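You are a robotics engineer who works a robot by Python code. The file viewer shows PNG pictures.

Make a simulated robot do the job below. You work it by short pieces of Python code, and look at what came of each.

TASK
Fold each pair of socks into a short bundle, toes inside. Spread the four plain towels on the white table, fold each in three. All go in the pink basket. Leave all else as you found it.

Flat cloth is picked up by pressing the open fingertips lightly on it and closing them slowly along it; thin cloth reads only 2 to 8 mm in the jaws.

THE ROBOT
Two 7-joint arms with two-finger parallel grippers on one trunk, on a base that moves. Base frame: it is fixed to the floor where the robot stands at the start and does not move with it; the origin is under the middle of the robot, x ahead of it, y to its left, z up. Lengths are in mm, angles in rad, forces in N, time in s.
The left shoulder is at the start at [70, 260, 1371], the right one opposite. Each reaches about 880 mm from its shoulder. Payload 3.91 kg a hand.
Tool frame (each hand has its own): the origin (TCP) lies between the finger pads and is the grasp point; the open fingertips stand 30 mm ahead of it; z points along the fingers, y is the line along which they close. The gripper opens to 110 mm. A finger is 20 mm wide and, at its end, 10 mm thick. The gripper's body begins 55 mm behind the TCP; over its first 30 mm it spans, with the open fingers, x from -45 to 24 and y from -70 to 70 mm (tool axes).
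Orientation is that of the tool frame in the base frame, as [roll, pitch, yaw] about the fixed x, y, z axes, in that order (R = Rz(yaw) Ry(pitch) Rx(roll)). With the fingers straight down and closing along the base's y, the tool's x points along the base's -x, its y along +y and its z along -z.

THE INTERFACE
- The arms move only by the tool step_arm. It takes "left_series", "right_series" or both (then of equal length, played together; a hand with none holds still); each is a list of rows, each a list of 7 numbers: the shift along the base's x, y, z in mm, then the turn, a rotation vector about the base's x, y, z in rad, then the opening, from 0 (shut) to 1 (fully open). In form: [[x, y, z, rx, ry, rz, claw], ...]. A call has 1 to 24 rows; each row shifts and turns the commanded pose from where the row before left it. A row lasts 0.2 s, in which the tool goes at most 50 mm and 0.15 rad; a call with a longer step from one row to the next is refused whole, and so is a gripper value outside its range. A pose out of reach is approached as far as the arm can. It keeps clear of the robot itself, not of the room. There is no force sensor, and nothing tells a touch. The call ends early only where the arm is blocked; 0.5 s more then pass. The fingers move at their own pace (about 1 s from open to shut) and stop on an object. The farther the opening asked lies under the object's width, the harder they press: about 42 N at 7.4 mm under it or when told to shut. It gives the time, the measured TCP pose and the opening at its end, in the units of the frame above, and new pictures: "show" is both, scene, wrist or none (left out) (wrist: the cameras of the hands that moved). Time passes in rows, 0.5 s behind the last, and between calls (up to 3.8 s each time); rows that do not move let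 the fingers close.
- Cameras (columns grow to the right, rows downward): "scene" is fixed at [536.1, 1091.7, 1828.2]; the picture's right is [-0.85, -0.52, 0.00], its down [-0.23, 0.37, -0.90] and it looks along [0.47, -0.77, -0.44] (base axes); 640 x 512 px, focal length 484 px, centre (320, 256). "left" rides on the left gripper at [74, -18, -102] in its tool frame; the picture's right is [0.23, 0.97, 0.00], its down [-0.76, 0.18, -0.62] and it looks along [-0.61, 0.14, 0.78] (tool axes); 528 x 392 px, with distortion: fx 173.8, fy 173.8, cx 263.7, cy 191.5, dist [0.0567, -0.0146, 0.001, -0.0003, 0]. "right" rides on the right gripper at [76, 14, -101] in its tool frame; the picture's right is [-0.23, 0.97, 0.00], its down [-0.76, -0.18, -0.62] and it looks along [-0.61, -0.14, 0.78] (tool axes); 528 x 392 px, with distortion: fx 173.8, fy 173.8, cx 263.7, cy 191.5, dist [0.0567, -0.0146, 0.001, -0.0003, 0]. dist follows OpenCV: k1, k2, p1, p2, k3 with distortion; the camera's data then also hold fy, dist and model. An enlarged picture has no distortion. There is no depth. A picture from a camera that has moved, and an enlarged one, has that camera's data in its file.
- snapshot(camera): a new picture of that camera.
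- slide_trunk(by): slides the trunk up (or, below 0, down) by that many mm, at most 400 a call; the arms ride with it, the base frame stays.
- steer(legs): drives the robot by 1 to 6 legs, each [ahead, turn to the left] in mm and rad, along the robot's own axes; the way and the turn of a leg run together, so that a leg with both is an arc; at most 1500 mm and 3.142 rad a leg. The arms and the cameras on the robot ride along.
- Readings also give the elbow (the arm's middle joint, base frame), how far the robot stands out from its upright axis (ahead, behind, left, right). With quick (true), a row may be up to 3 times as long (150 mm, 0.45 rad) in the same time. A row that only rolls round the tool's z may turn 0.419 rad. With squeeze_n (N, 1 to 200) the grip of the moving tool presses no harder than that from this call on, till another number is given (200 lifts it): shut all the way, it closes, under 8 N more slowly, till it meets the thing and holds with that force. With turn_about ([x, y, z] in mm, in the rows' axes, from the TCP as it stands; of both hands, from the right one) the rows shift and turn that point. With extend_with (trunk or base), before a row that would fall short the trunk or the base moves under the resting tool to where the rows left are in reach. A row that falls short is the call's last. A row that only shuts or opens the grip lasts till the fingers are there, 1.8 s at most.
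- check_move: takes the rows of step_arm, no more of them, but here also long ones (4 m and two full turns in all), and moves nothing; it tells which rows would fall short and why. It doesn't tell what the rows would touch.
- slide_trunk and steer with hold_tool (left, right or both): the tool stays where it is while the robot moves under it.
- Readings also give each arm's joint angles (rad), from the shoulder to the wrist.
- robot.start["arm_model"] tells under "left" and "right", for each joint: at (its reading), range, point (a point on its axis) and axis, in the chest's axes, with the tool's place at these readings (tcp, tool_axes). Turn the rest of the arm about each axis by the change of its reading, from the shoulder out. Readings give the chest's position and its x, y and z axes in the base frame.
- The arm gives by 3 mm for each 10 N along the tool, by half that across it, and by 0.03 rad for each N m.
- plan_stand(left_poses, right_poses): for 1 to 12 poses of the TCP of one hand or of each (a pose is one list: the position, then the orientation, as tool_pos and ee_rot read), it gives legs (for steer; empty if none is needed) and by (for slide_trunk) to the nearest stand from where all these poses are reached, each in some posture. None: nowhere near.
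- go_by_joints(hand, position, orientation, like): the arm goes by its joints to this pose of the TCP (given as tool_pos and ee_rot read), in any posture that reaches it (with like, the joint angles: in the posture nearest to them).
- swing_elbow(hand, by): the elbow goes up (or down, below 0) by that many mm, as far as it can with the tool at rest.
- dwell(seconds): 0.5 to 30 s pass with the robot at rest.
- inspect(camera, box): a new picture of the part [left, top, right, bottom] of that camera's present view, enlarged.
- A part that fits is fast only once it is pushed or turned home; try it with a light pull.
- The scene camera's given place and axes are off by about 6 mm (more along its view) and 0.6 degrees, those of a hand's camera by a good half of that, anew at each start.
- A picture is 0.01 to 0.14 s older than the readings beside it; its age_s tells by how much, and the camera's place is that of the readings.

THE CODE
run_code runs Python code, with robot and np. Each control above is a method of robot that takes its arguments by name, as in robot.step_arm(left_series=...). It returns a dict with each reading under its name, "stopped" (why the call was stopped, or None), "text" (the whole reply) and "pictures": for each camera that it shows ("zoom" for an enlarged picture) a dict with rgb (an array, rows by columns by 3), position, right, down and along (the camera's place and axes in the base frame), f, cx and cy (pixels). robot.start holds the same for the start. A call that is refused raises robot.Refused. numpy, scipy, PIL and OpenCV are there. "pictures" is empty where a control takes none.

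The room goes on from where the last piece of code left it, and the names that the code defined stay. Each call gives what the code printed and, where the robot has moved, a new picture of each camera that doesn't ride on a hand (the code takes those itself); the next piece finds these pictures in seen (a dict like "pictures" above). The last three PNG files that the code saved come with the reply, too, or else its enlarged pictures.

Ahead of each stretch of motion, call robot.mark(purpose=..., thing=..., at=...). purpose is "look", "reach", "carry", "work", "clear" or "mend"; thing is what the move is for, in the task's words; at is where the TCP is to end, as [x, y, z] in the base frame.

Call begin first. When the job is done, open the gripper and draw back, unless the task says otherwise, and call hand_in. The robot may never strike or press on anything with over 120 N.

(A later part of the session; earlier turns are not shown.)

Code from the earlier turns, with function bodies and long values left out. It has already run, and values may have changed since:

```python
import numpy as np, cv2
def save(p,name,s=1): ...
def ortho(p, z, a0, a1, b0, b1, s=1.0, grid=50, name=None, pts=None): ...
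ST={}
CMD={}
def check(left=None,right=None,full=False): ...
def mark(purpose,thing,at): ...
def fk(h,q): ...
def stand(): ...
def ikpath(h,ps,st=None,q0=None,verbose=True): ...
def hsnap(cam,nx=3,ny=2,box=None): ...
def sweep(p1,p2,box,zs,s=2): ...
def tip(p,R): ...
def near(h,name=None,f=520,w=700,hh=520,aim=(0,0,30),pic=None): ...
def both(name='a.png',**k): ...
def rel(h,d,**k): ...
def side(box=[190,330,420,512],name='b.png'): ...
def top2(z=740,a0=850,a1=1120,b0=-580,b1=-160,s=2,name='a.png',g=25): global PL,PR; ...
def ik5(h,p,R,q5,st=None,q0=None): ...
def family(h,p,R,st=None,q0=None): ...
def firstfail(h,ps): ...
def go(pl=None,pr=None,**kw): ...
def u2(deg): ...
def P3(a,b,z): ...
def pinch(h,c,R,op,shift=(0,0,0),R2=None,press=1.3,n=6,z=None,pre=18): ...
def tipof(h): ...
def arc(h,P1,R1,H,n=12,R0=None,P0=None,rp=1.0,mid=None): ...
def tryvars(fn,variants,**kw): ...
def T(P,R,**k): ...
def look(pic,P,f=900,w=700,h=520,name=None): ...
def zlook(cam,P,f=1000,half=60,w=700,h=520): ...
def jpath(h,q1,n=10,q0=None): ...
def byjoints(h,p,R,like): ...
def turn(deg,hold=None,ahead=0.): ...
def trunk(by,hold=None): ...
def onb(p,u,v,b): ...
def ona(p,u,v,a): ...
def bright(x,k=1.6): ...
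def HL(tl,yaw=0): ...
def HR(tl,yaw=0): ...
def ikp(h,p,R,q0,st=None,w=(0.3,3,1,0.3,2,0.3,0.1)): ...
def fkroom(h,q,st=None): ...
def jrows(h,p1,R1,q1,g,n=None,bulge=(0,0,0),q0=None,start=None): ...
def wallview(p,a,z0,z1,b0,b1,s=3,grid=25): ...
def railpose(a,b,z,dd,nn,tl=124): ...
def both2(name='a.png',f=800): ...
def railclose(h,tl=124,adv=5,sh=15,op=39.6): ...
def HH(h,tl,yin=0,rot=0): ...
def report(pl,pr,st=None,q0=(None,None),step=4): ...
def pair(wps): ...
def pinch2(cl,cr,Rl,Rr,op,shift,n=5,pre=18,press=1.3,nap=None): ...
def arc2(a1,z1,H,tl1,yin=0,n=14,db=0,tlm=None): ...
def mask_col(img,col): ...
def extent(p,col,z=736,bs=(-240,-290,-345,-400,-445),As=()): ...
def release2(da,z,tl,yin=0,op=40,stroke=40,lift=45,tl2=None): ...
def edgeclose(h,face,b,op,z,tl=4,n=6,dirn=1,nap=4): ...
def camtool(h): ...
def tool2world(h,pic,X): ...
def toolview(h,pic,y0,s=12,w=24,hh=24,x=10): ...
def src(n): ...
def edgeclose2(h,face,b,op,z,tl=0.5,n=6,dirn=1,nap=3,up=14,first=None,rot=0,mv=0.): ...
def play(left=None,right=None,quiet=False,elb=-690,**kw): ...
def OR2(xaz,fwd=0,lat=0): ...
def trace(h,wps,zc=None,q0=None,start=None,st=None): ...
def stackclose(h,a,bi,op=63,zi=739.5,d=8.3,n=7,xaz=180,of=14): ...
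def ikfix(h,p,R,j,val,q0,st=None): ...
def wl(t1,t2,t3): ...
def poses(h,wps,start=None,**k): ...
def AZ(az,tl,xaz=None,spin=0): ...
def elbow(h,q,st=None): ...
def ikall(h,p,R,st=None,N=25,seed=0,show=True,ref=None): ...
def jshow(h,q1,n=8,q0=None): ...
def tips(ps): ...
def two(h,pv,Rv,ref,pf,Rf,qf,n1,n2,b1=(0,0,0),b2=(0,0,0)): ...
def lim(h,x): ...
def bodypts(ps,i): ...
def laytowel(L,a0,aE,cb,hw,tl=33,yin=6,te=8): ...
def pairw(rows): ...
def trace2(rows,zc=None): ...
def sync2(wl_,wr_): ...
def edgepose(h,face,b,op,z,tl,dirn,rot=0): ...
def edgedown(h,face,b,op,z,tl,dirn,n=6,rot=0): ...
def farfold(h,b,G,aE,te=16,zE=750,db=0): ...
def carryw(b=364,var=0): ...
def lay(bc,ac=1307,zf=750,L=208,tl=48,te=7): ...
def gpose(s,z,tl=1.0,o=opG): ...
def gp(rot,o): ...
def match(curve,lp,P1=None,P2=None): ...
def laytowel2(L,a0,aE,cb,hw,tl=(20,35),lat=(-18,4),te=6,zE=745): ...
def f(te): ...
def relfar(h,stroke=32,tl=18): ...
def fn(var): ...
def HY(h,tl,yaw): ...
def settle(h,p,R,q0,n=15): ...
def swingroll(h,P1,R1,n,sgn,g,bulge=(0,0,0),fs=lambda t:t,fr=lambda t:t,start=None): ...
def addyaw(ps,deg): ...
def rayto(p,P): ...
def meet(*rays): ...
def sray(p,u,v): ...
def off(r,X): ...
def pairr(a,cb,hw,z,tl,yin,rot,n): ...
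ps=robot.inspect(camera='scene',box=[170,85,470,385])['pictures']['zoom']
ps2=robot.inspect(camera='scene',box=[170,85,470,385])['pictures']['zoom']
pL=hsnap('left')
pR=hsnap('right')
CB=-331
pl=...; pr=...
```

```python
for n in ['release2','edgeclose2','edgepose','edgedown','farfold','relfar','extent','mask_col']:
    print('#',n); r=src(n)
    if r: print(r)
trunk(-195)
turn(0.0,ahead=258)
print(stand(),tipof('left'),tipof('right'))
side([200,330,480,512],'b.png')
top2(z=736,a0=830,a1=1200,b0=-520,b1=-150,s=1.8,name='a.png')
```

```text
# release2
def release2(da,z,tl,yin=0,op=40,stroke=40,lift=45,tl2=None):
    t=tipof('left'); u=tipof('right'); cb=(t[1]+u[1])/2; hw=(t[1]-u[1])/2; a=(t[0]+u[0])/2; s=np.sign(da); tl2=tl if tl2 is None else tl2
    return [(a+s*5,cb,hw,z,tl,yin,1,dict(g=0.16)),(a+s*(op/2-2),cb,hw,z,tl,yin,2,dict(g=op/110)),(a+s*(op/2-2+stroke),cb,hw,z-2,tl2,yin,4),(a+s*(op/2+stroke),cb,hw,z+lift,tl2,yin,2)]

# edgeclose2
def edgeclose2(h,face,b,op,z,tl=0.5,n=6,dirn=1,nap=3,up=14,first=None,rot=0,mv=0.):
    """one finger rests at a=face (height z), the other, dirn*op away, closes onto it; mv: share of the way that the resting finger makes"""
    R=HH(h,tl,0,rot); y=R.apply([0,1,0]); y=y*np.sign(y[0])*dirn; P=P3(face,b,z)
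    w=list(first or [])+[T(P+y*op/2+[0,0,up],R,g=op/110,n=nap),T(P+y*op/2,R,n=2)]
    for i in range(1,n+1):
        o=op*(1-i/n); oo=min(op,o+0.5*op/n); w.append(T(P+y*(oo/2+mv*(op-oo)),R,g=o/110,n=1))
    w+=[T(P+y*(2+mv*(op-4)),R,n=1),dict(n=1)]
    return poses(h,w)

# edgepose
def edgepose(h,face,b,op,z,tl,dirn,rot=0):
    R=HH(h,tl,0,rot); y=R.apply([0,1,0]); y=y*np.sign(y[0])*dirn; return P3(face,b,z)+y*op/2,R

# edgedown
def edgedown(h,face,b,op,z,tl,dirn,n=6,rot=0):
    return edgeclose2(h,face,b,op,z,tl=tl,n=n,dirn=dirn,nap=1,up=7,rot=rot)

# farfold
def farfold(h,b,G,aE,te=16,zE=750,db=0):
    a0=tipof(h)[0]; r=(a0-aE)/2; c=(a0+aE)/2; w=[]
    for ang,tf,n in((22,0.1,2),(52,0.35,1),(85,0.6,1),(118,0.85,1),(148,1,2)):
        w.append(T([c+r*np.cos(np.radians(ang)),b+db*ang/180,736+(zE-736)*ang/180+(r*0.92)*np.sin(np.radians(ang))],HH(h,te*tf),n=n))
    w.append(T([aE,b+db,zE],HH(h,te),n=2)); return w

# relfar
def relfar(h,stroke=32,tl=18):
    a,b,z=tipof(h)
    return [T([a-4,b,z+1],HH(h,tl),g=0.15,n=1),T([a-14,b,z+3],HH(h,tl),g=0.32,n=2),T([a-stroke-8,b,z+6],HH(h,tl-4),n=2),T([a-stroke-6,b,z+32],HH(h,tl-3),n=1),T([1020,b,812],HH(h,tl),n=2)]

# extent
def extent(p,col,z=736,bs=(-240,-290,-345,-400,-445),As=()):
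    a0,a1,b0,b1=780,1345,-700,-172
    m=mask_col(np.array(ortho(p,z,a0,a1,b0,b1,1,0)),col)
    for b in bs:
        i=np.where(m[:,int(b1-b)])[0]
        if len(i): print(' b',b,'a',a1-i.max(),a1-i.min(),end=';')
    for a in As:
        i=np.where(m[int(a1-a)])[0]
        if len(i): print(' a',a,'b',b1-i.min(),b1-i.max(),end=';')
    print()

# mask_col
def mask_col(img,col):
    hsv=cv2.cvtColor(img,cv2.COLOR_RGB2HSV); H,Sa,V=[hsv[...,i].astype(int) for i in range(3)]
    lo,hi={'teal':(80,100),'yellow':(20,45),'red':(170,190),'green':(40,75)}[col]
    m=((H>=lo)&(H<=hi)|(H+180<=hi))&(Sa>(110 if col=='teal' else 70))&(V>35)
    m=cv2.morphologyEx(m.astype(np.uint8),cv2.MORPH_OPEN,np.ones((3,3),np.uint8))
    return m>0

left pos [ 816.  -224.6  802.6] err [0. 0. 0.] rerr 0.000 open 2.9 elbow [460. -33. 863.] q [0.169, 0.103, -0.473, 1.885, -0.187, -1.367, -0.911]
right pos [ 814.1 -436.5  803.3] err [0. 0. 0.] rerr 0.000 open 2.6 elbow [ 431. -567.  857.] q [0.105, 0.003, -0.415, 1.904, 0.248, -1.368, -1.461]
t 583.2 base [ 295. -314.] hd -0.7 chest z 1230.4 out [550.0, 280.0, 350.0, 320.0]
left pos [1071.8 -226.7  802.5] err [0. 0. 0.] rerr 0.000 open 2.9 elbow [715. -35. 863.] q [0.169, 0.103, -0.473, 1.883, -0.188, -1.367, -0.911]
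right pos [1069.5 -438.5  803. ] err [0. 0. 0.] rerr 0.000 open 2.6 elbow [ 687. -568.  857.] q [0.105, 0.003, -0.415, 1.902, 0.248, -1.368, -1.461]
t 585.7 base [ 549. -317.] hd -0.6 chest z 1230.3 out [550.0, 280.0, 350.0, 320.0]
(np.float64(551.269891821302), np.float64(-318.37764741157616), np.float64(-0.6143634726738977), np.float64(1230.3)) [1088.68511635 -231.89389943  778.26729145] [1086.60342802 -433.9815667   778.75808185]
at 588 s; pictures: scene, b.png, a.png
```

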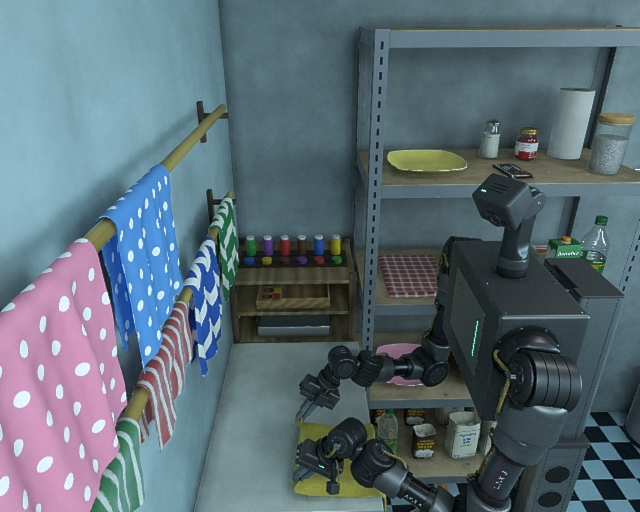

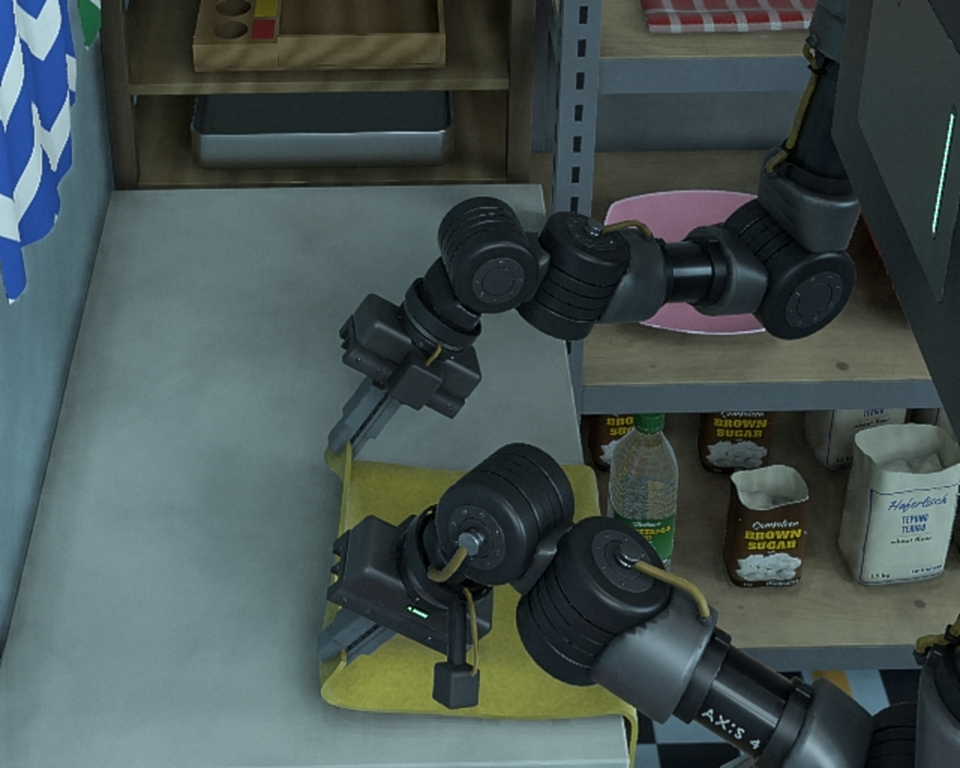

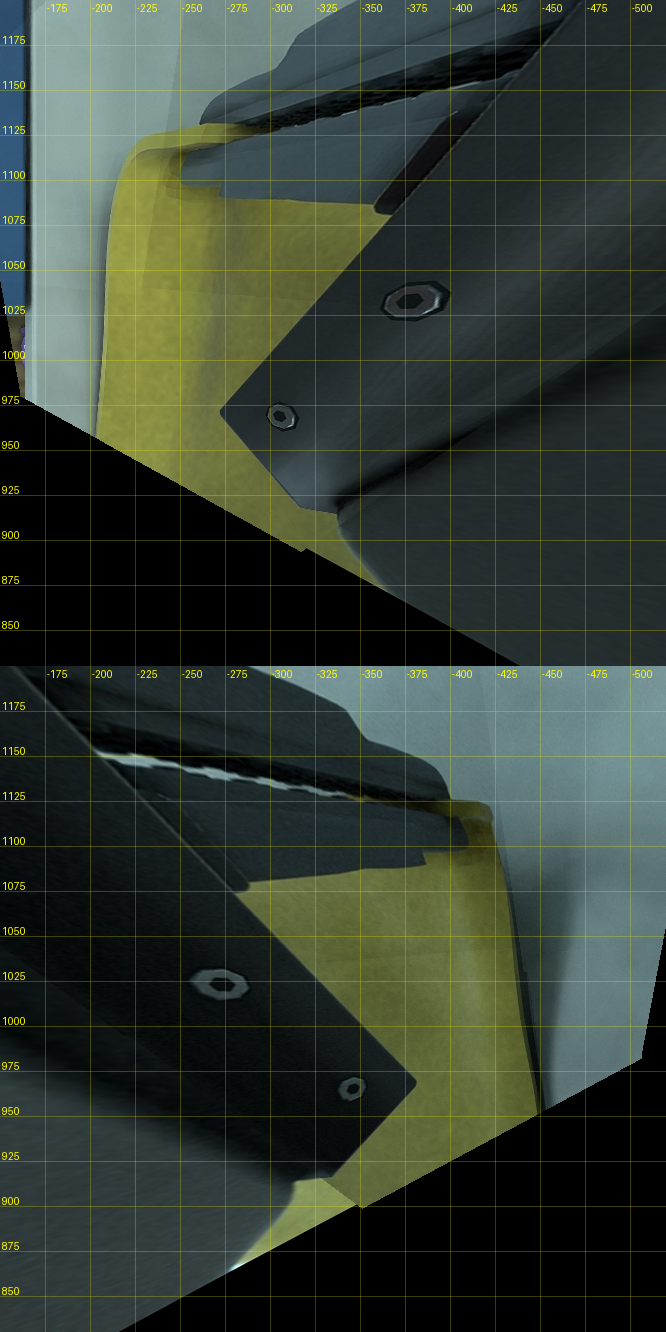

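```python
mark('work','yellow towel (spread it)',[1295,-335,746])
CB=-335
pl,pr=pair([(1200,CB,101,768,26,(14,12),5),(1275,CB,101,756,22,(13,9),4),(1294,CB,101,746,21,(13,8),3)])
report(pl,pr)
go(pl,pr)
ps=side([180,380,420,512],'b.png')
ortho(ps,736,830,1350,-520,-150,1.8,25,name='a.png'); extent(ps,'yellow',736,bs=(-220,-260,-335,-400,-440),As=(900,950,1000))
both2('c.png',700)
```

```text
left maxerr 0.0 elbow b -123.0 -55.0 q2min -0.14 |q5|max 0.26 q6min -1.41 end [ 0.87 -0.14 -0.27  0.61 -0.19 -1.1  -1.09] [ 928. -123. 1012.]
right maxerr 0.0 elbow b -556.0 -507.0 q2min -0.19 |q5|max 0.23 q6min -1.42 end [ 0.84 -0.19 -0.14  0.64  0.11 -1.13 -1.47] [ 916. -507. 1006.]
every row is in reach
left pos [1283.9 -231.9  774.2] err [ 0.4 -0.3  0.2] rerr 0.005 open 2.9 elbow [ 929. -121. 1013.] q [0.871, -0.134, -0.276, 0.604, -0.216, -1.098, -1.061]
right pos [1283.5 -436.3  773.6] err [ 0.2  1.2 -0.4] rerr 0.006 open 2.6 elbow [ 916. -509. 1005.] q [0.838, -0.182, -0.161, 0.644, 0.084, -1.129, -1.435]
t 591.4 base [ 549. -317.] hd -0.6 chest z 1230.3 out [770.0, 280.0, 320.0, 330.0]
 b -220 a 897 1297; b -260 a 893 1236; b -335 a 871 1259; b -440 a 1021 1067; a 900 b -205 -270; a 950 b -205 -459; a 1000 b -211 -459;
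at 591 s; pictures: scene, b.png, a.png, c.png
```

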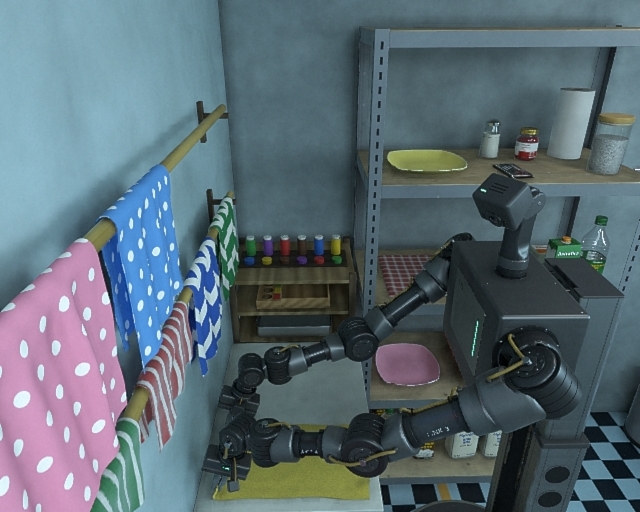

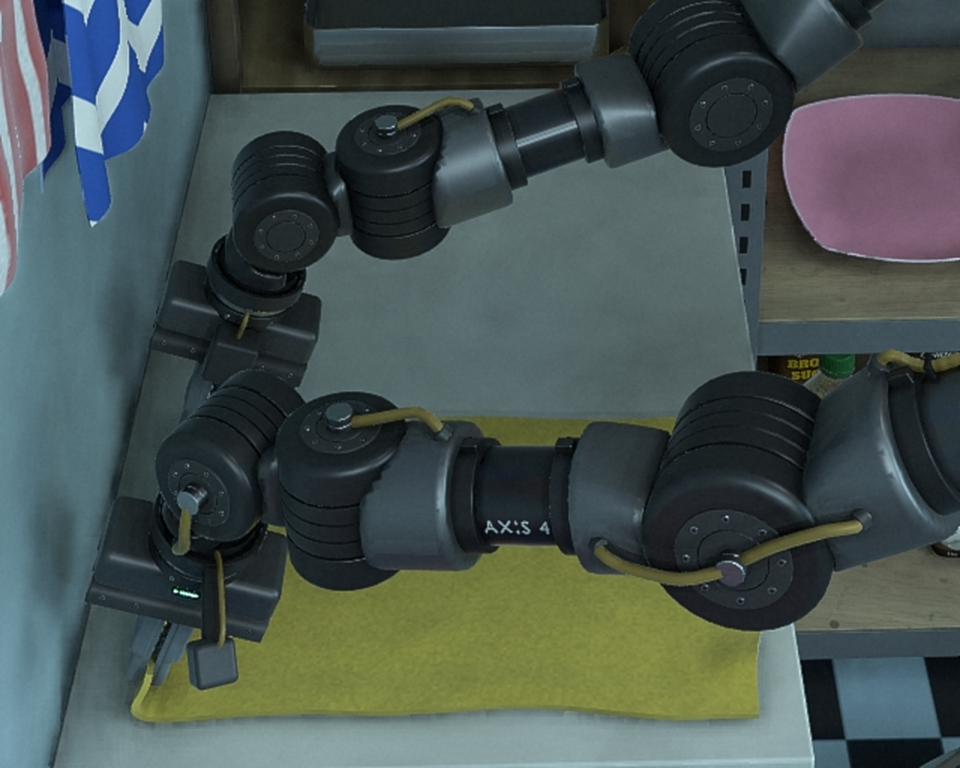

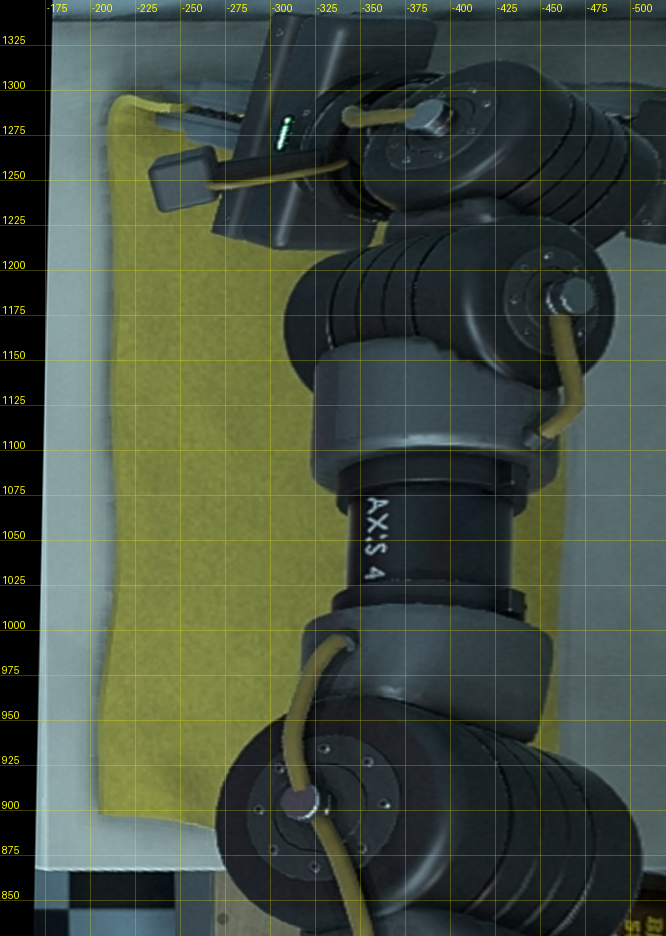

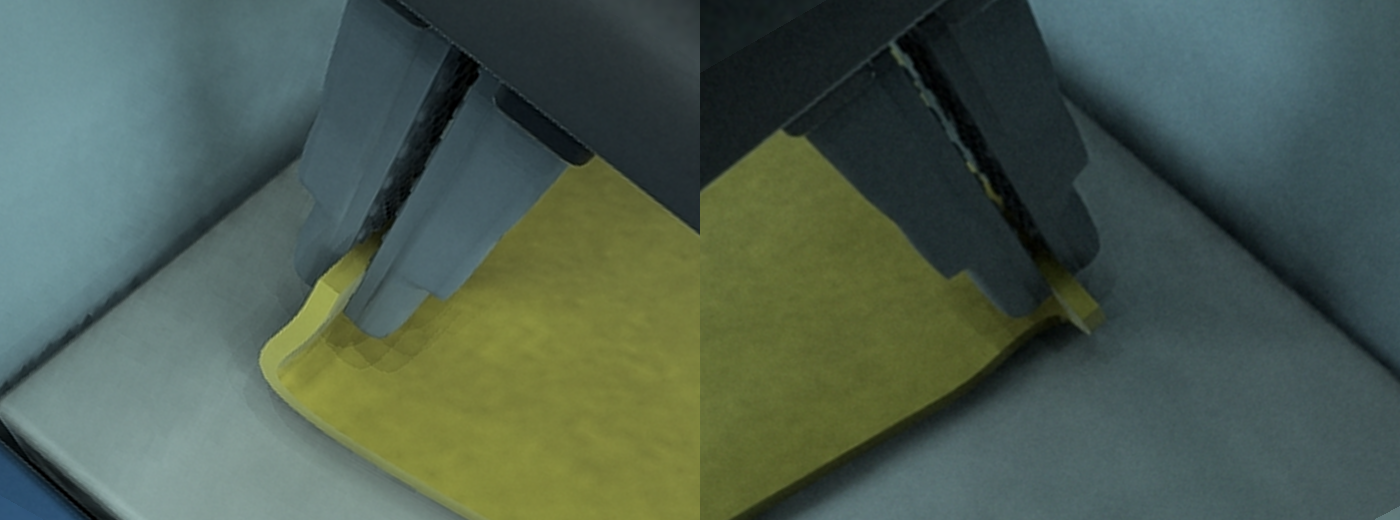

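```python
PL=hsnap('left');PR=hsnap('right')
save(np.hstack([ortho(PL,735,830,1350,-520,-150,1.7,25),ortho(PR,735,830,1350,-520,-150,1.7,25)]),'a.png')
side([340,400,400,512],'b.png')
```

```text
at 591 s; pictures: a.png, b.png
```

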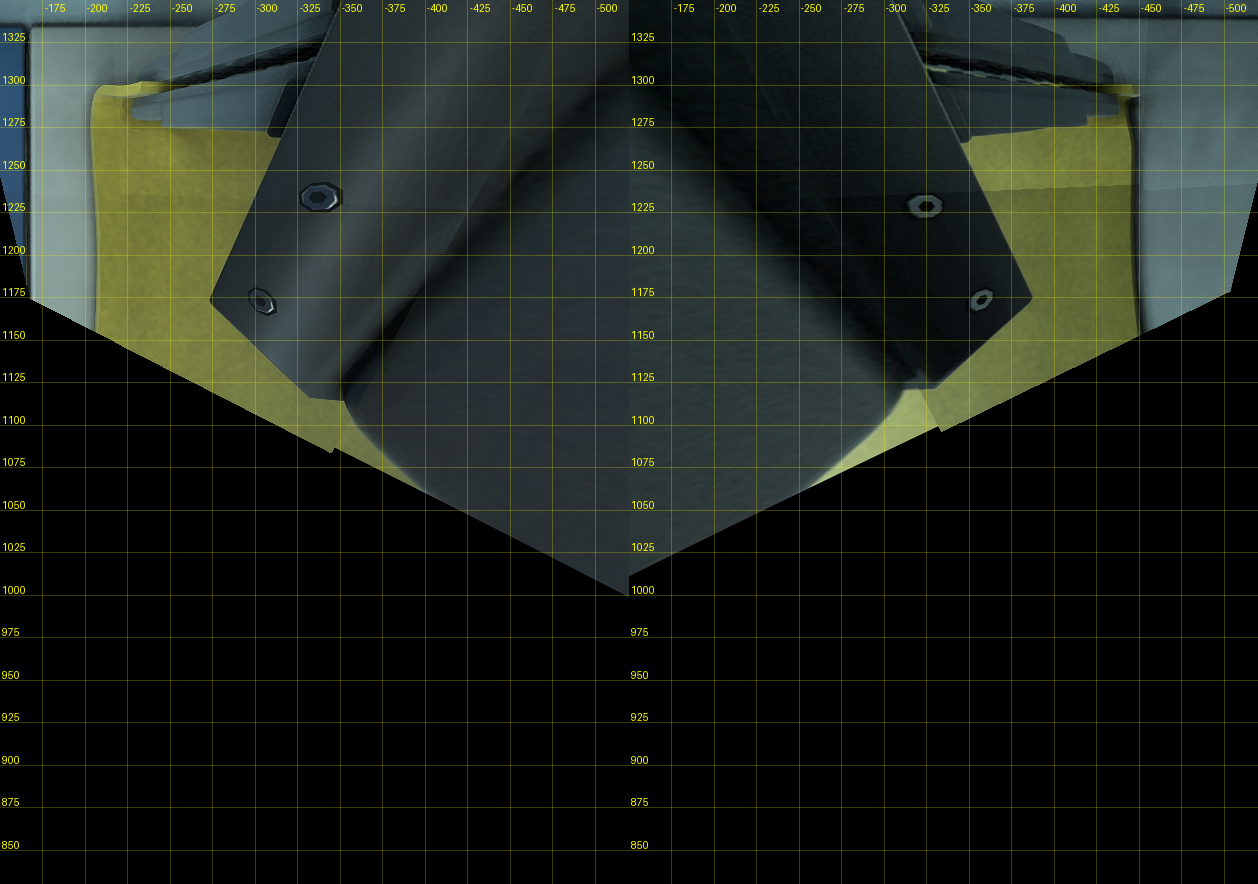

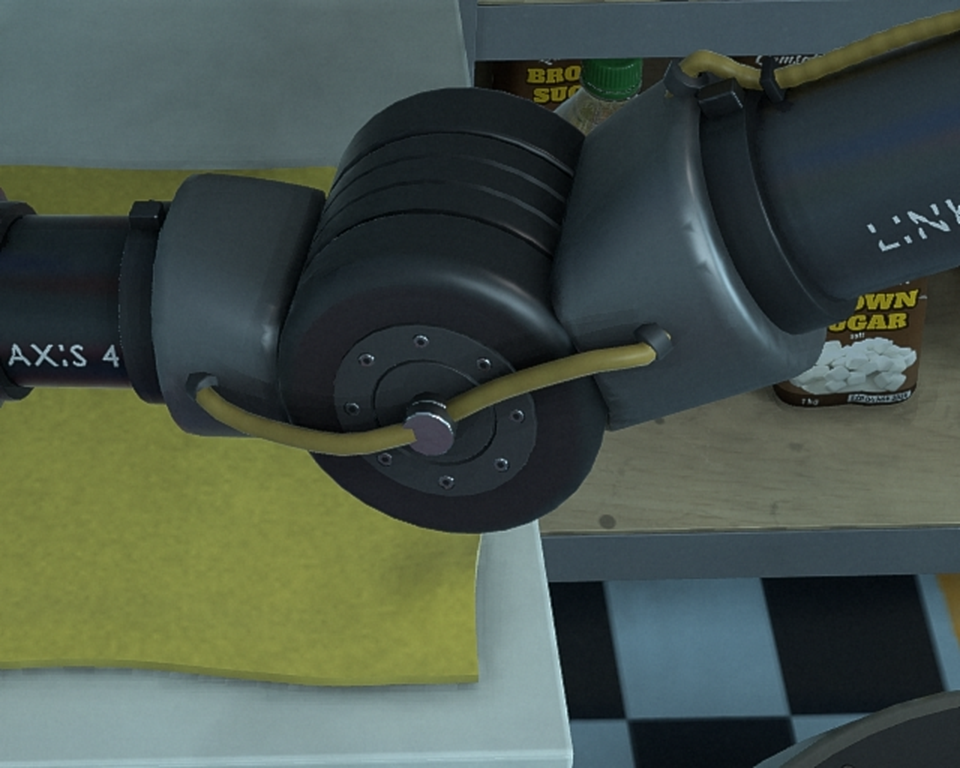

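```python
mark('clear','yellow towel',[1000,CB,800])
def relw(h,da):
    a,b,z=tipof(h); yi=13 if h=='left' else 8
    return [T([a+da,b,z+1],HH(h,22,yi),n=1),T([a+da+3,b,z+1.5],HH(h,24,yi),g=.15,n=1),T([1304,b,750],HH(h,27,yi),g=.30,n=2),T([1310,b,750.5],HH(h,30,yi),n=2),T([1303,b,790],HH(h,28,yi),n=2),T([1150,b,812],HH(h,18,yi*.7),g=46/110,n=4),T([990,b,790],HH(h,5,0),n=4)]
pl,pr=sync2(relw('left',0),relw('right',4))
print('max a',max(bodypts(x,i)[:,0].max() for x in(pl,pr) for i in range(len(x))).round(1)); report(pl,pr)
go(pl,pr)
ps=side([180,380,420,512],'b.png')
PL=hsnap('left');PR=hsnap('right')
save(np.hstack([ortho(PL,735,830,1350,-520,-150,1.7,25),ortho(PR,735,830,1350,-520,-150,1.7,25)]),'a.png')
extent(ps,'yellow',736,bs=(-220,-260,-335,-400,-440),As=(900,1100,1200,1300))
```

```text
max a 1331.9
left maxerr 16.1 elbow b -128.0 -92.0 q2min -0.16 |q5|max 0.29 q6min -1.98 end [ 0.18 -0.05 -0.48  1.94  0.   -1.98 -1.08] [718. -92. 864.]
right maxerr 16.6 elbow b -560.0 -510.0 q2min -0.18 |q5|max 0.18 q6min -1.98 end [ 0.16 -0.03 -0.42  1.97  0.   -1.98 -1.16] [ 706. -555.  862.]
every row is in reach
left pos [ 988.3 -233.8  819.6] err [ 1.   0.2 -0.3] rerr 0.004 open 45.8 elbow [ 998.  -18. 1171.] q [1.445, 0.194, -1.955, 1.859, -1.216, -0.319, 1.656]
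right pos [ 988.1 -434.1  819.3] err [ 0.7  1.9 -0.6] rerr 0.002 open 45.4 elbow [ 976. -662. 1131.] q [1.318, 0.291, -1.759, 1.871, -1.393, -0.396, 1.566]
t 600.3 base [ 549. -317.] hd -0.6 chest z 1230.1 out [510.0, 280.0, 370.0, 400.0]
 b -220 a 899 1331; b -260 a 894 1321; b -335 a 886 1314; b -400 a 1041 1315; b -440 a 1047 1322; a 900 b -206 -610; a 1100 b -213 -463; a 1200 b -214 -453; a 1300 b -211 -455;
at 600 s; pictures: scene, b.png, a.png
```

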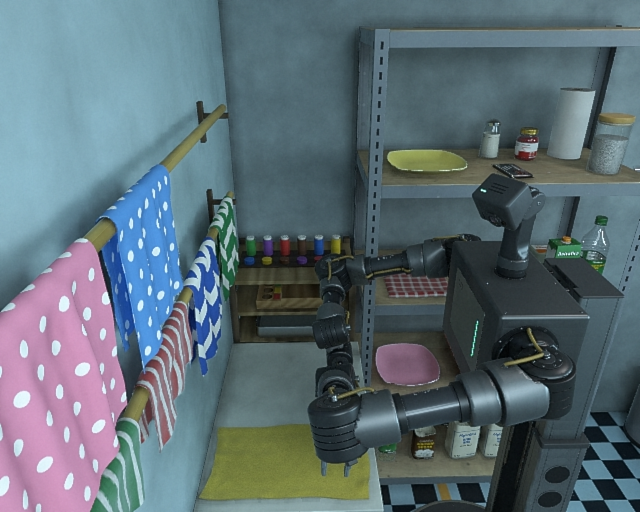

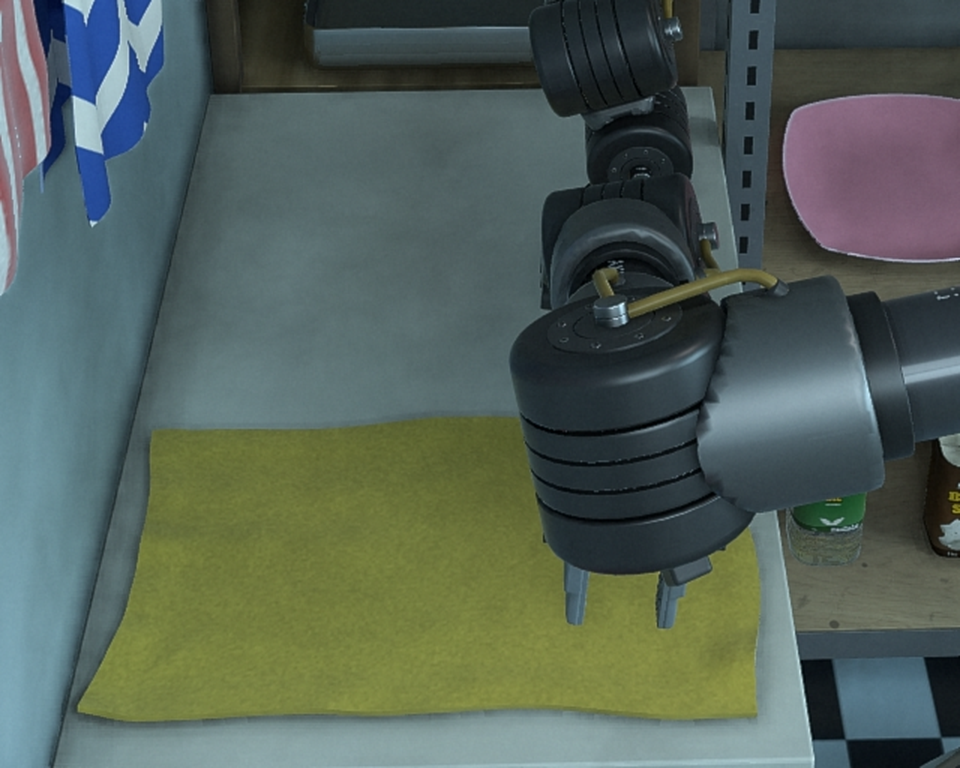

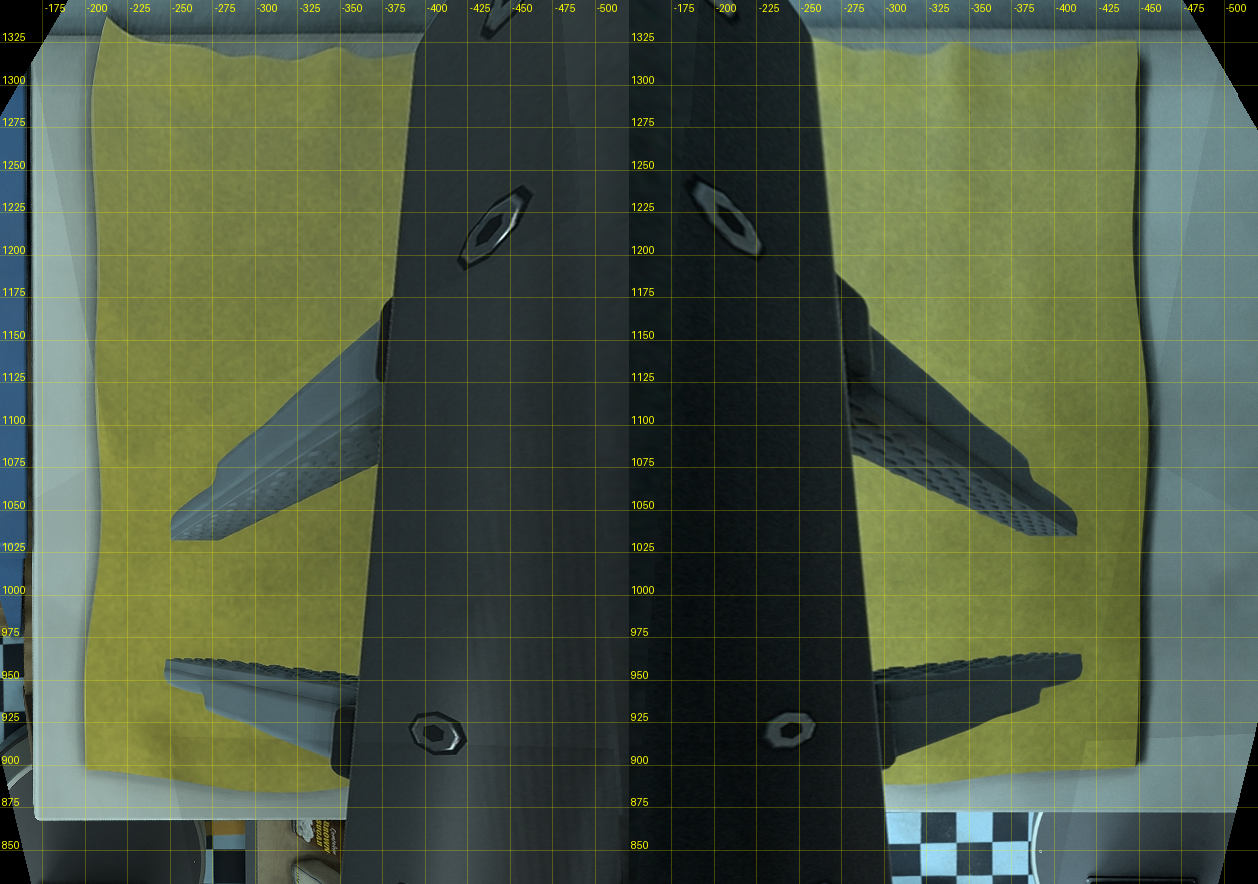

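```python
print(ST['stopped'],[k for k in ST if 'stopped' in k])
print([k for k in ('LAST','last','r') if k in globals()])
s0=robot.start['pictures']['scene']['rgb'].astype(int); s1=robot.snapshot(camera='scene')['pictures']['scene']['rgb'].astype(int)
save(np.hstack([s0[:,320:],s1[:,320:]]).astype(np.uint8),'a.png',2)
A=ortho(PL,735.5,860,960,-470,-180,4,10); B=ortho(PR,735.5,860,960,-470,-180,4,10); save(np.vstack([A,B]),'b.png')
def sim(pl,pr,zc=None,q0=(None,None),step=3):
    s=stand(); st=(s[0],s[1],s[2],zc or s[3]); out=[]
    for h,x,q in(('left',pl,q0[0]),('right',pr,q0[1])):
        o=ikpath(h,x,st,q,verbose=False); out.append(o[-1][0])
        for k in list(range(step-1,len(x)-1,step))+[len(x)-1]: print('  ',h,tips(x)[k].round(),o[k][0].round(2),'%.1f'%o[k][1],o[k][2].round())
    return out
```

```text
None ['stopped', 'stopped in row 12 (right hand)']
['r']
at 600 s; pictures: a.png, b.png
```

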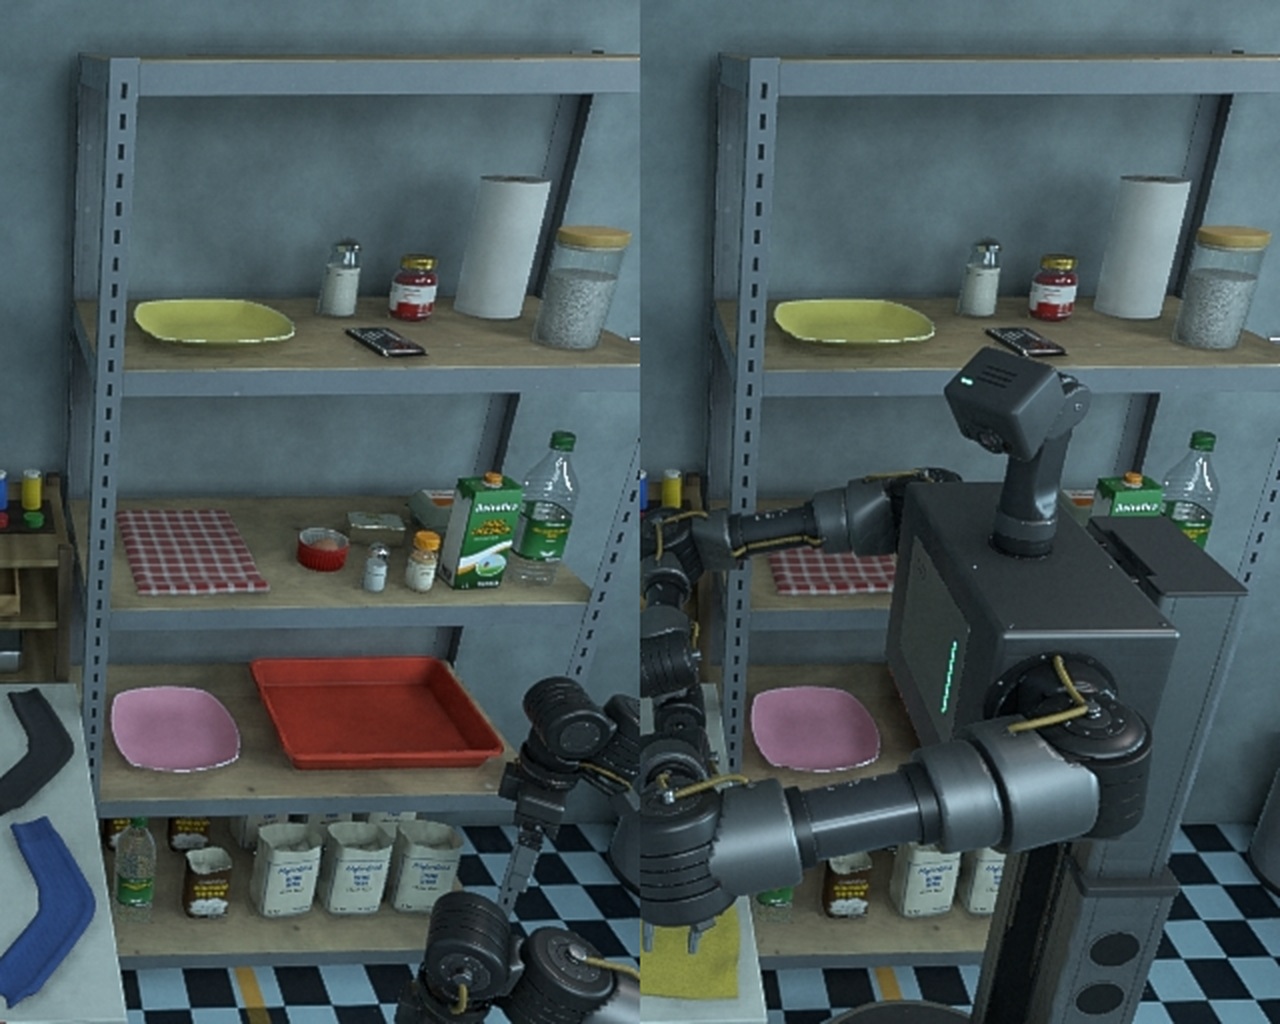

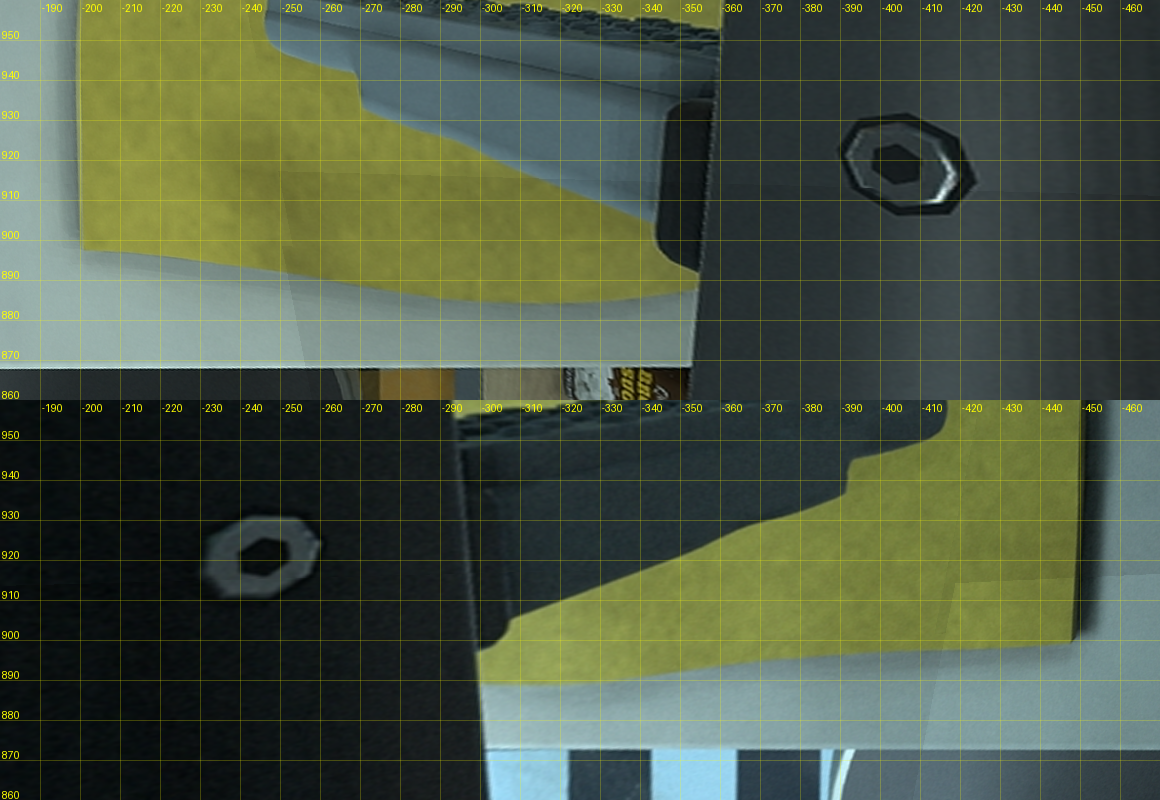

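```python
bl,br=-220,-429; cb=(bl+br)/2; hw=(bl-br)/2
def plan(zc):
    dz=zc-stand()[3]; save_={h:list(CMD[h]) for h in CMD}
    for h in CMD: CMD[h]=[CMD[h][0]+[0,0,dz],CMD[h][1],CMD[h][2]]
    try:
        pl=edgeclose2('left',933,bl,45,733.7,tl=1.0,dirn=-1,nap=5); pr=edgeclose2('right',931,br,45,733.7,tl=1.0,dirn=-1,nap=5)
        CMD['left'],CMD['right']=pl[-1],pr[-1]
        a,b=pair([(925,cb,hw,790,2,0,3),(905,cb,hw,870,6,0,3),(900,cb,hw,930,8,0,2),(960,cb,hw,880,0,0,3),(1010,cb,hw,810,-6,0,3),(1037,cb,hw,745,-8,0,3)])
    finally:
        for h in CMD: CMD[h]=save_[h]
    return pl+a,pr+b
for zc in (1230,1300,1360):
    print(zc); pl,pr=plan(zc); sim(pl,pr,zc,step=4)
```

```text
1230
   left [ 926. -223.  756.] [ 1.35  0.2  -2.    1.97 -1.21 -0.41  1.76] 0.0 [ 990.  -16. 1136.]
   left [ 912. -220.  733.] [ 1.3   0.2  -2.03  1.95 -1.19 -0.45  1.74] 0.0 [ 984.  -15. 1117.]
   left [ 927. -220.  734.] [ 1.31  0.21 -2.02  1.91 -1.17 -0.42  1.69] 0.0 [ 985.  -12. 1120.]
   left [ 929. -220.  752.] [ 1.35  0.21 -2.01  1.95 -1.2  -0.4   1.73] 0.0 [ 989.  -12. 1135.]
   left [ 912. -220.  843.] [ 1.54  0.17 -1.94  2.25 -1.33 -0.33  2.07] 0.0 [1002.  -29. 1207.]
   left [ 920. -220.  913.] [ 1.71  0.18 -1.85  2.34 -1.34 -0.15  2.14] 0.0 [1000.  -24. 1276.]
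   left [ 993. -220.  833.] [ 1.55  0.24 -1.93  1.84 -1.22 -0.04  1.59] 0.0 [ 999.   -2. 1212.]
   left [1037. -220.  745.] [ 1.41  0.15 -2.04  1.41 -1.1   0.05  1.28] 0.0 [ 996.  -33. 1155.]
   right [ 925. -430.  756.] [ 1.22  0.27 -1.81  1.97 -1.4  -0.47  1.69] 0.0 [ 966. -654. 1097.]
   right [ 910. -429.  733.] [ 1.17  0.26 -1.83  1.94 -1.37 -0.51  1.67] 0.0 [ 959. -652. 1078.]
   right [ 925. -429.  734.] [ 1.18  0.27 -1.82  1.89 -1.35 -0.48  1.61] 0.0 [ 961. -654. 1082.]
   right [ 928. -429.  752.] [ 1.22  0.27 -1.81  1.94 -1.38 -0.46  1.66] 0.0 [ 966. -654. 1095.]
   right [ 912. -429.  843.] [ 1.47  0.21 -1.85  2.25 -1.44 -0.33  2.03] 0.0 [ 992. -632. 1184.]
   right [ 920. -429.  913.] [ 1.67  0.21 -1.79  2.34 -1.41 -0.15  2.11] 0.0 [ 994. -633. 1260.]
   right [ 993. -429.  833.] [ 1.51  0.26 -1.87  1.82 -1.28 -0.06  1.54] 0.0 [ 991. -651. 1199.]
   right [1037. -429.  745.] [ 1.38  0.16 -1.97  1.38 -1.16  0.02  1.22] 0.0 [ 987. -617. 1145.]
1300
   left [ 926. -223.  770.] [ 1.25  0.19 -2.05  1.82 -1.11 -0.47  1.61] 0.0 [ 977.  -17. 1166.]
   left [ 912. -220.  733.] [ 1.17  0.19 -2.09  1.75 -1.04 -0.5   1.54] 0.0 [ 966.  -17. 1139.]
   left [ 927. -220.  734.] [ 1.18  0.19 -2.08  1.71 -1.03 -0.47  1.5 ] 0.0 [ 968.  -17. 1143.]
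   left [ 929. -220.  752.] [ 1.22  0.2  -2.07  1.76 -1.07 -0.47  1.55] 0.0 [ 973.  -15. 1156.]
   left [ 912. -220.  843.] [ 1.39  0.17 -2.03  2.09 -1.26 -0.47  1.92] 0.0 [ 994.  -26. 1218.]
   left [ 920. -220.  913.] [ 1.55  0.17 -1.96  2.23 -1.31 -0.33  2.05] 0.0 [1002.  -28. 1282.]
   left [ 993. -220.  833.] [ 1.42  0.21 -2.    1.7  -1.14 -0.13  1.48] 0.0 [ 995.  -11. 1231.]
   left [1037. -220.  745.] [ 1.28  0.09 -2.09  1.2  -1.01  0.04  1.17] 0.0 [ 983.  -54. 1176.]
   right [ 925. -430.  770.] [ 1.12  0.27 -1.85  1.81 -1.28 -0.55  1.52] 0.0 [ 950. -655. 1131.]
   right [ 910. -429.  733.] [ 1.05  0.26 -1.88  1.73 -1.2  -0.58  1.43] 0.0 [ 937. -652. 1106.]
   right [ 925. -429.  734.] [ 1.06  0.26 -1.87  1.69 -1.18 -0.56  1.39] 0.0 [ 940. -651. 1111.]
   right [ 928. -429.  752.] [ 1.1   0.26 -1.86  1.75 -1.23 -0.55  1.45] 0.0 [ 946. -653. 1122.]
   right [ 912. -429.  843.] [ 1.27  0.24 -1.85  2.08 -1.44 -0.51  1.85] 0.0 [ 973. -643. 1180.]
   right [ 920. -429.  913.] [ 1.51  0.2  -1.89  2.23 -1.38 -0.34  2.01] 0.0 [ 994. -631. 1266.]
   right [ 993. -429.  833.] [ 1.38  0.23 -1.93  1.68 -1.2  -0.16  1.43] 0.0 [ 984. -643. 1219.]
   right [1037. -429.  745.] [ 1.25  0.11 -2.02  1.17 -1.07  0.01  1.1 ] 0.0 [ 974. -596. 1167.]
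1360
   left [ 926. -223.  782.] [ 1.16  0.18 -2.1   1.68 -1.01 -0.49  1.48] 0.0 [ 965.  -21. 1195.]
   left [ 912. -220.  733.] [ 1.07  0.16 -2.14  1.55 -0.9  -0.5   1.38] 0.0 [ 948.  -26. 1163.]
   left [ 927. -220.  734.] [ 1.08  0.16 -2.14  1.51 -0.89 -0.47  1.35] 0.0 [ 950.  -28. 1167.]
   left [ 929. -220.  752.] [ 1.11  0.17 -2.12  1.58 -0.93 -0.48  1.39] 0.0 [ 956.  -24. 1179.]
   left [ 912. -220.  843.] [ 1.27  0.18 -2.08  1.93 -1.15 -0.56  1.75] 0.0 [ 980.  -22. 1233.]
   left [ 920. -220.  913.] [ 1.42  0.17 -2.03  2.1  -1.25 -0.45  1.92] 0.0 [ 996.  -26. 1291.]
   left [ 993. -220.  833.] [ 1.31  0.18 -2.05  1.55 -1.05 -0.17  1.38] 0.0 [ 986.  -22. 1250.]
   left [1037. -220.  745.] [ 1.16  0.02 -2.16  0.96 -0.93  0.09  1.07] 0.0 [ 964.  -82. 1193.]
   right [ 925. -430.  782.] [ 1.04  0.26 -1.89  1.67 -1.15 -0.58  1.36] 0.0 [ 936. -652. 1164.]
   right [ 910. -429.  733.] [ 0.96  0.24 -1.93  1.54 -1.02 -0.59  1.24] 0.0 [ 919. -644. 1136.]
   right [ 925. -429.  734.] [ 0.97  0.23 -1.93  1.5  -1.01 -0.56  1.2 ] 0.0 [ 922. -641. 1140.]
   right [ 928. -429.  752.] [ 1.    0.24 -1.91  1.56 -1.06 -0.56  1.26] 0.0 [ 929. -645. 1150.]
   right [ 912. -429.  843.] [ 1.14  0.25 -1.89  1.92 -1.32 -0.61  1.66] 0.0 [ 954. -649. 1196.]
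   right [ 920. -429.  913.] [ 1.35  0.22 -1.92  2.09 -1.36 -0.47  1.87] 0.0 [ 982. -637. 1267.]
   right [ 993. -429.  833.] [ 1.25  0.21 -1.93  1.52 -1.15 -0.23  1.3 ] 0.0 [ 972. -635. 1231.]
   right [1037. -429.  745.] [ 1.12  0.03 -2.04  0.91 -1.    0.03  0.95] 0.0 [ 954. -568. 1182.]
at 600 s; pictures: none, as the robot has not moved
```

```python
mark('reach','yellow towel (near hem)',[931,-325,734])
pl=edgeclose2('left',933,bl,45,733.7,tl=1.0,dirn=-1,nap=3); pr=edgeclose2('right',931,br,45,733.7,tl=1.0,dirn=-1,nap=3)
report(pl,pr)
go(pl,pr)
both2('a.png',800)
```

```text
left maxerr 0.0 elbow b -17.0 -12.0 q2min 0.2 |q5|max 1.22 q6min -0.45 end [ 1.31  0.21 -2.02  1.9  -1.17 -0.41  1.67] [ 985.  -12. 1121.]
right maxerr 0.0 elbow b -661.0 -651.0 q2min 0.26 |q5|max 1.4 q6min -0.51 end [ 1.19  0.27 -1.82  1.88 -1.35 -0.48  1.6 ] [ 961. -654. 1083.]
every row is in reach
left pos [ 929.6 -220.8  763.8] err [-0.9 -0.8  0.1] rerr 0.004 open 3.8 elbow [ 984.  -10. 1120.] q [1.306, 0.211, -2.011, 1.892, -1.173, -0.414, 1.67]
right pos [ 927.7 -426.9  764.3] err [-0.7  2.1  0.6] rerr 0.005 open 3.8 elbow [ 977. -638. 1118.] q [1.299, 0.222, -1.997, 1.894, -1.19, -0.417, 1.646]
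t 603.0 base [ 549. -317.] hd -0.6 chest z 1230.9 out [500.0, 280.0, 380.0, 380.0]
at 603 s; pictures: scene, a.png
```

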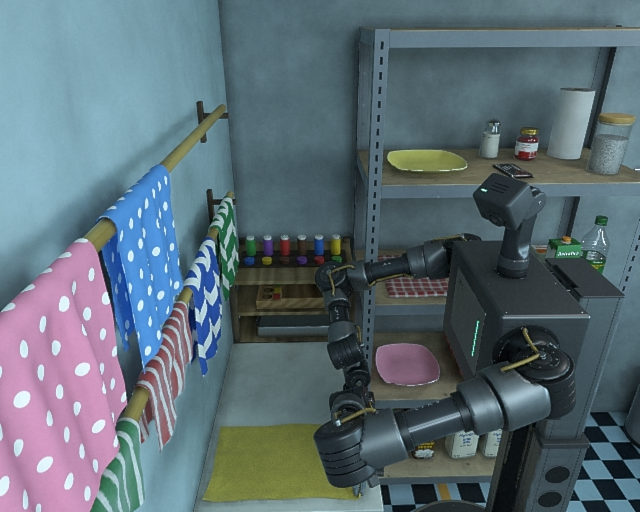

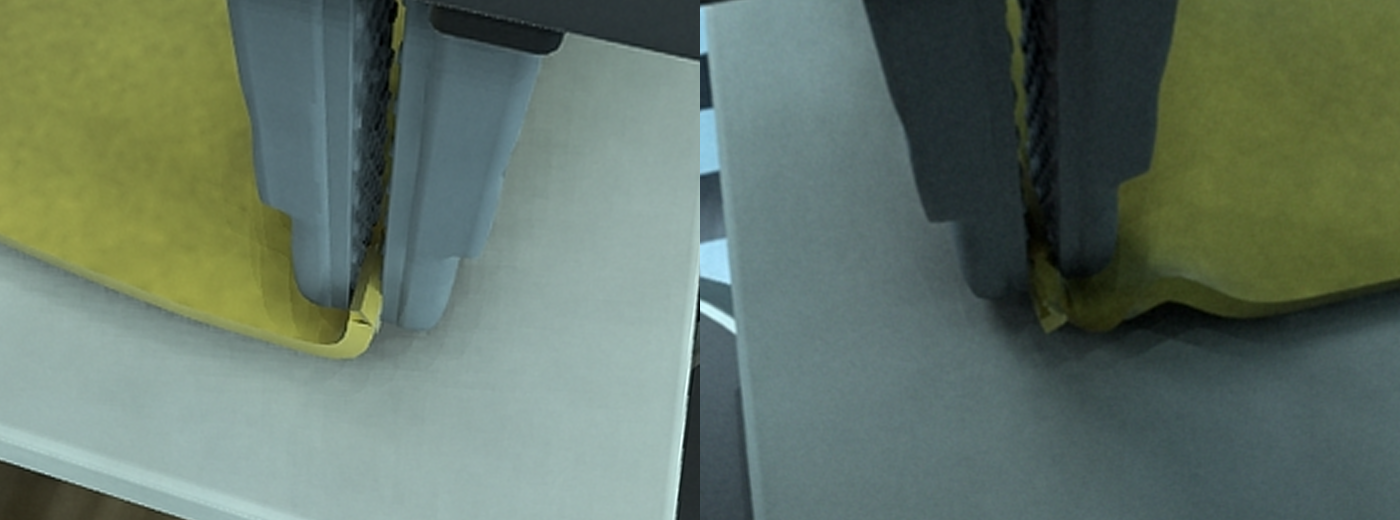

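```python
mark('work','yellow towel (first fold)',[1030,cb,745])
pl,pr=pair([(924,cb,hw-0.5,775,2,0,2),(900,cb,hw-1,850,5,0,3),(882,cb,hw-1,918,7,0,3)])
report(pl,pr)
go(pl,pr)
ps=side([180,380,420,512],'b.png'); extent(ps,'yellow',736,bs=(-220,-260,-335,-400,-440),As=(1100,1180))
both2('a.png',800)
PL=hsnap('left');PR=hsnap('right')
save(np.hstack([ortho(PL,735,900,1350,-520,-150,1.7,25),ortho(PR,735,900,1350,-520,-150,1.7,25)]),'c.png')
```

```text
left maxerr 0.0 elbow b -63.0 -12.0 q2min 0.08 |q5|max 1.38 q6min -0.41 end [ 1.76  0.08 -1.89  2.48 -1.33 -0.2   2.38] [ 998.  -63. 1292.]
right maxerr 0.1 elbow b -640.0 -585.0 q2min 0.08 |q5|max 1.39 q6min -0.41 end [ 1.81  0.08 -1.95  2.48 -1.24 -0.22  2.33] [ 989. -585. 1309.]
every row is in reach
left pos [ 879.4 -220.2  947.5] err [ 1.1  0.8 -0.3] rerr 0.006 open 3.8 elbow [ 992.  -72. 1323.] q [1.85, 0.047, -2.0, 2.477, -1.175, -0.222, 2.361]
right pos [ 879.1 -426.9  947.5] err [ 0.8  1.1 -0.3] rerr 0.005 open 3.8 elbow [ 988. -580. 1320.] q [1.841, 0.066, -1.993, 2.482, -1.189, -0.223, 2.332]
t 605.1 base [ 549. -317.] hd -0.6 chest z 1230.7 out [520.0, 280.0, 330.0, 340.0]
 b -220 a 1007 1196; b -260 a 958 1188; b -335 a 885 1186; b -400 a 862 1187; b -440 a 856 1189; a 1100 b -207 -457; a 1180 b -208 -458;
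at 605 s; pictures: scene, b.png, a.png, c.png
```

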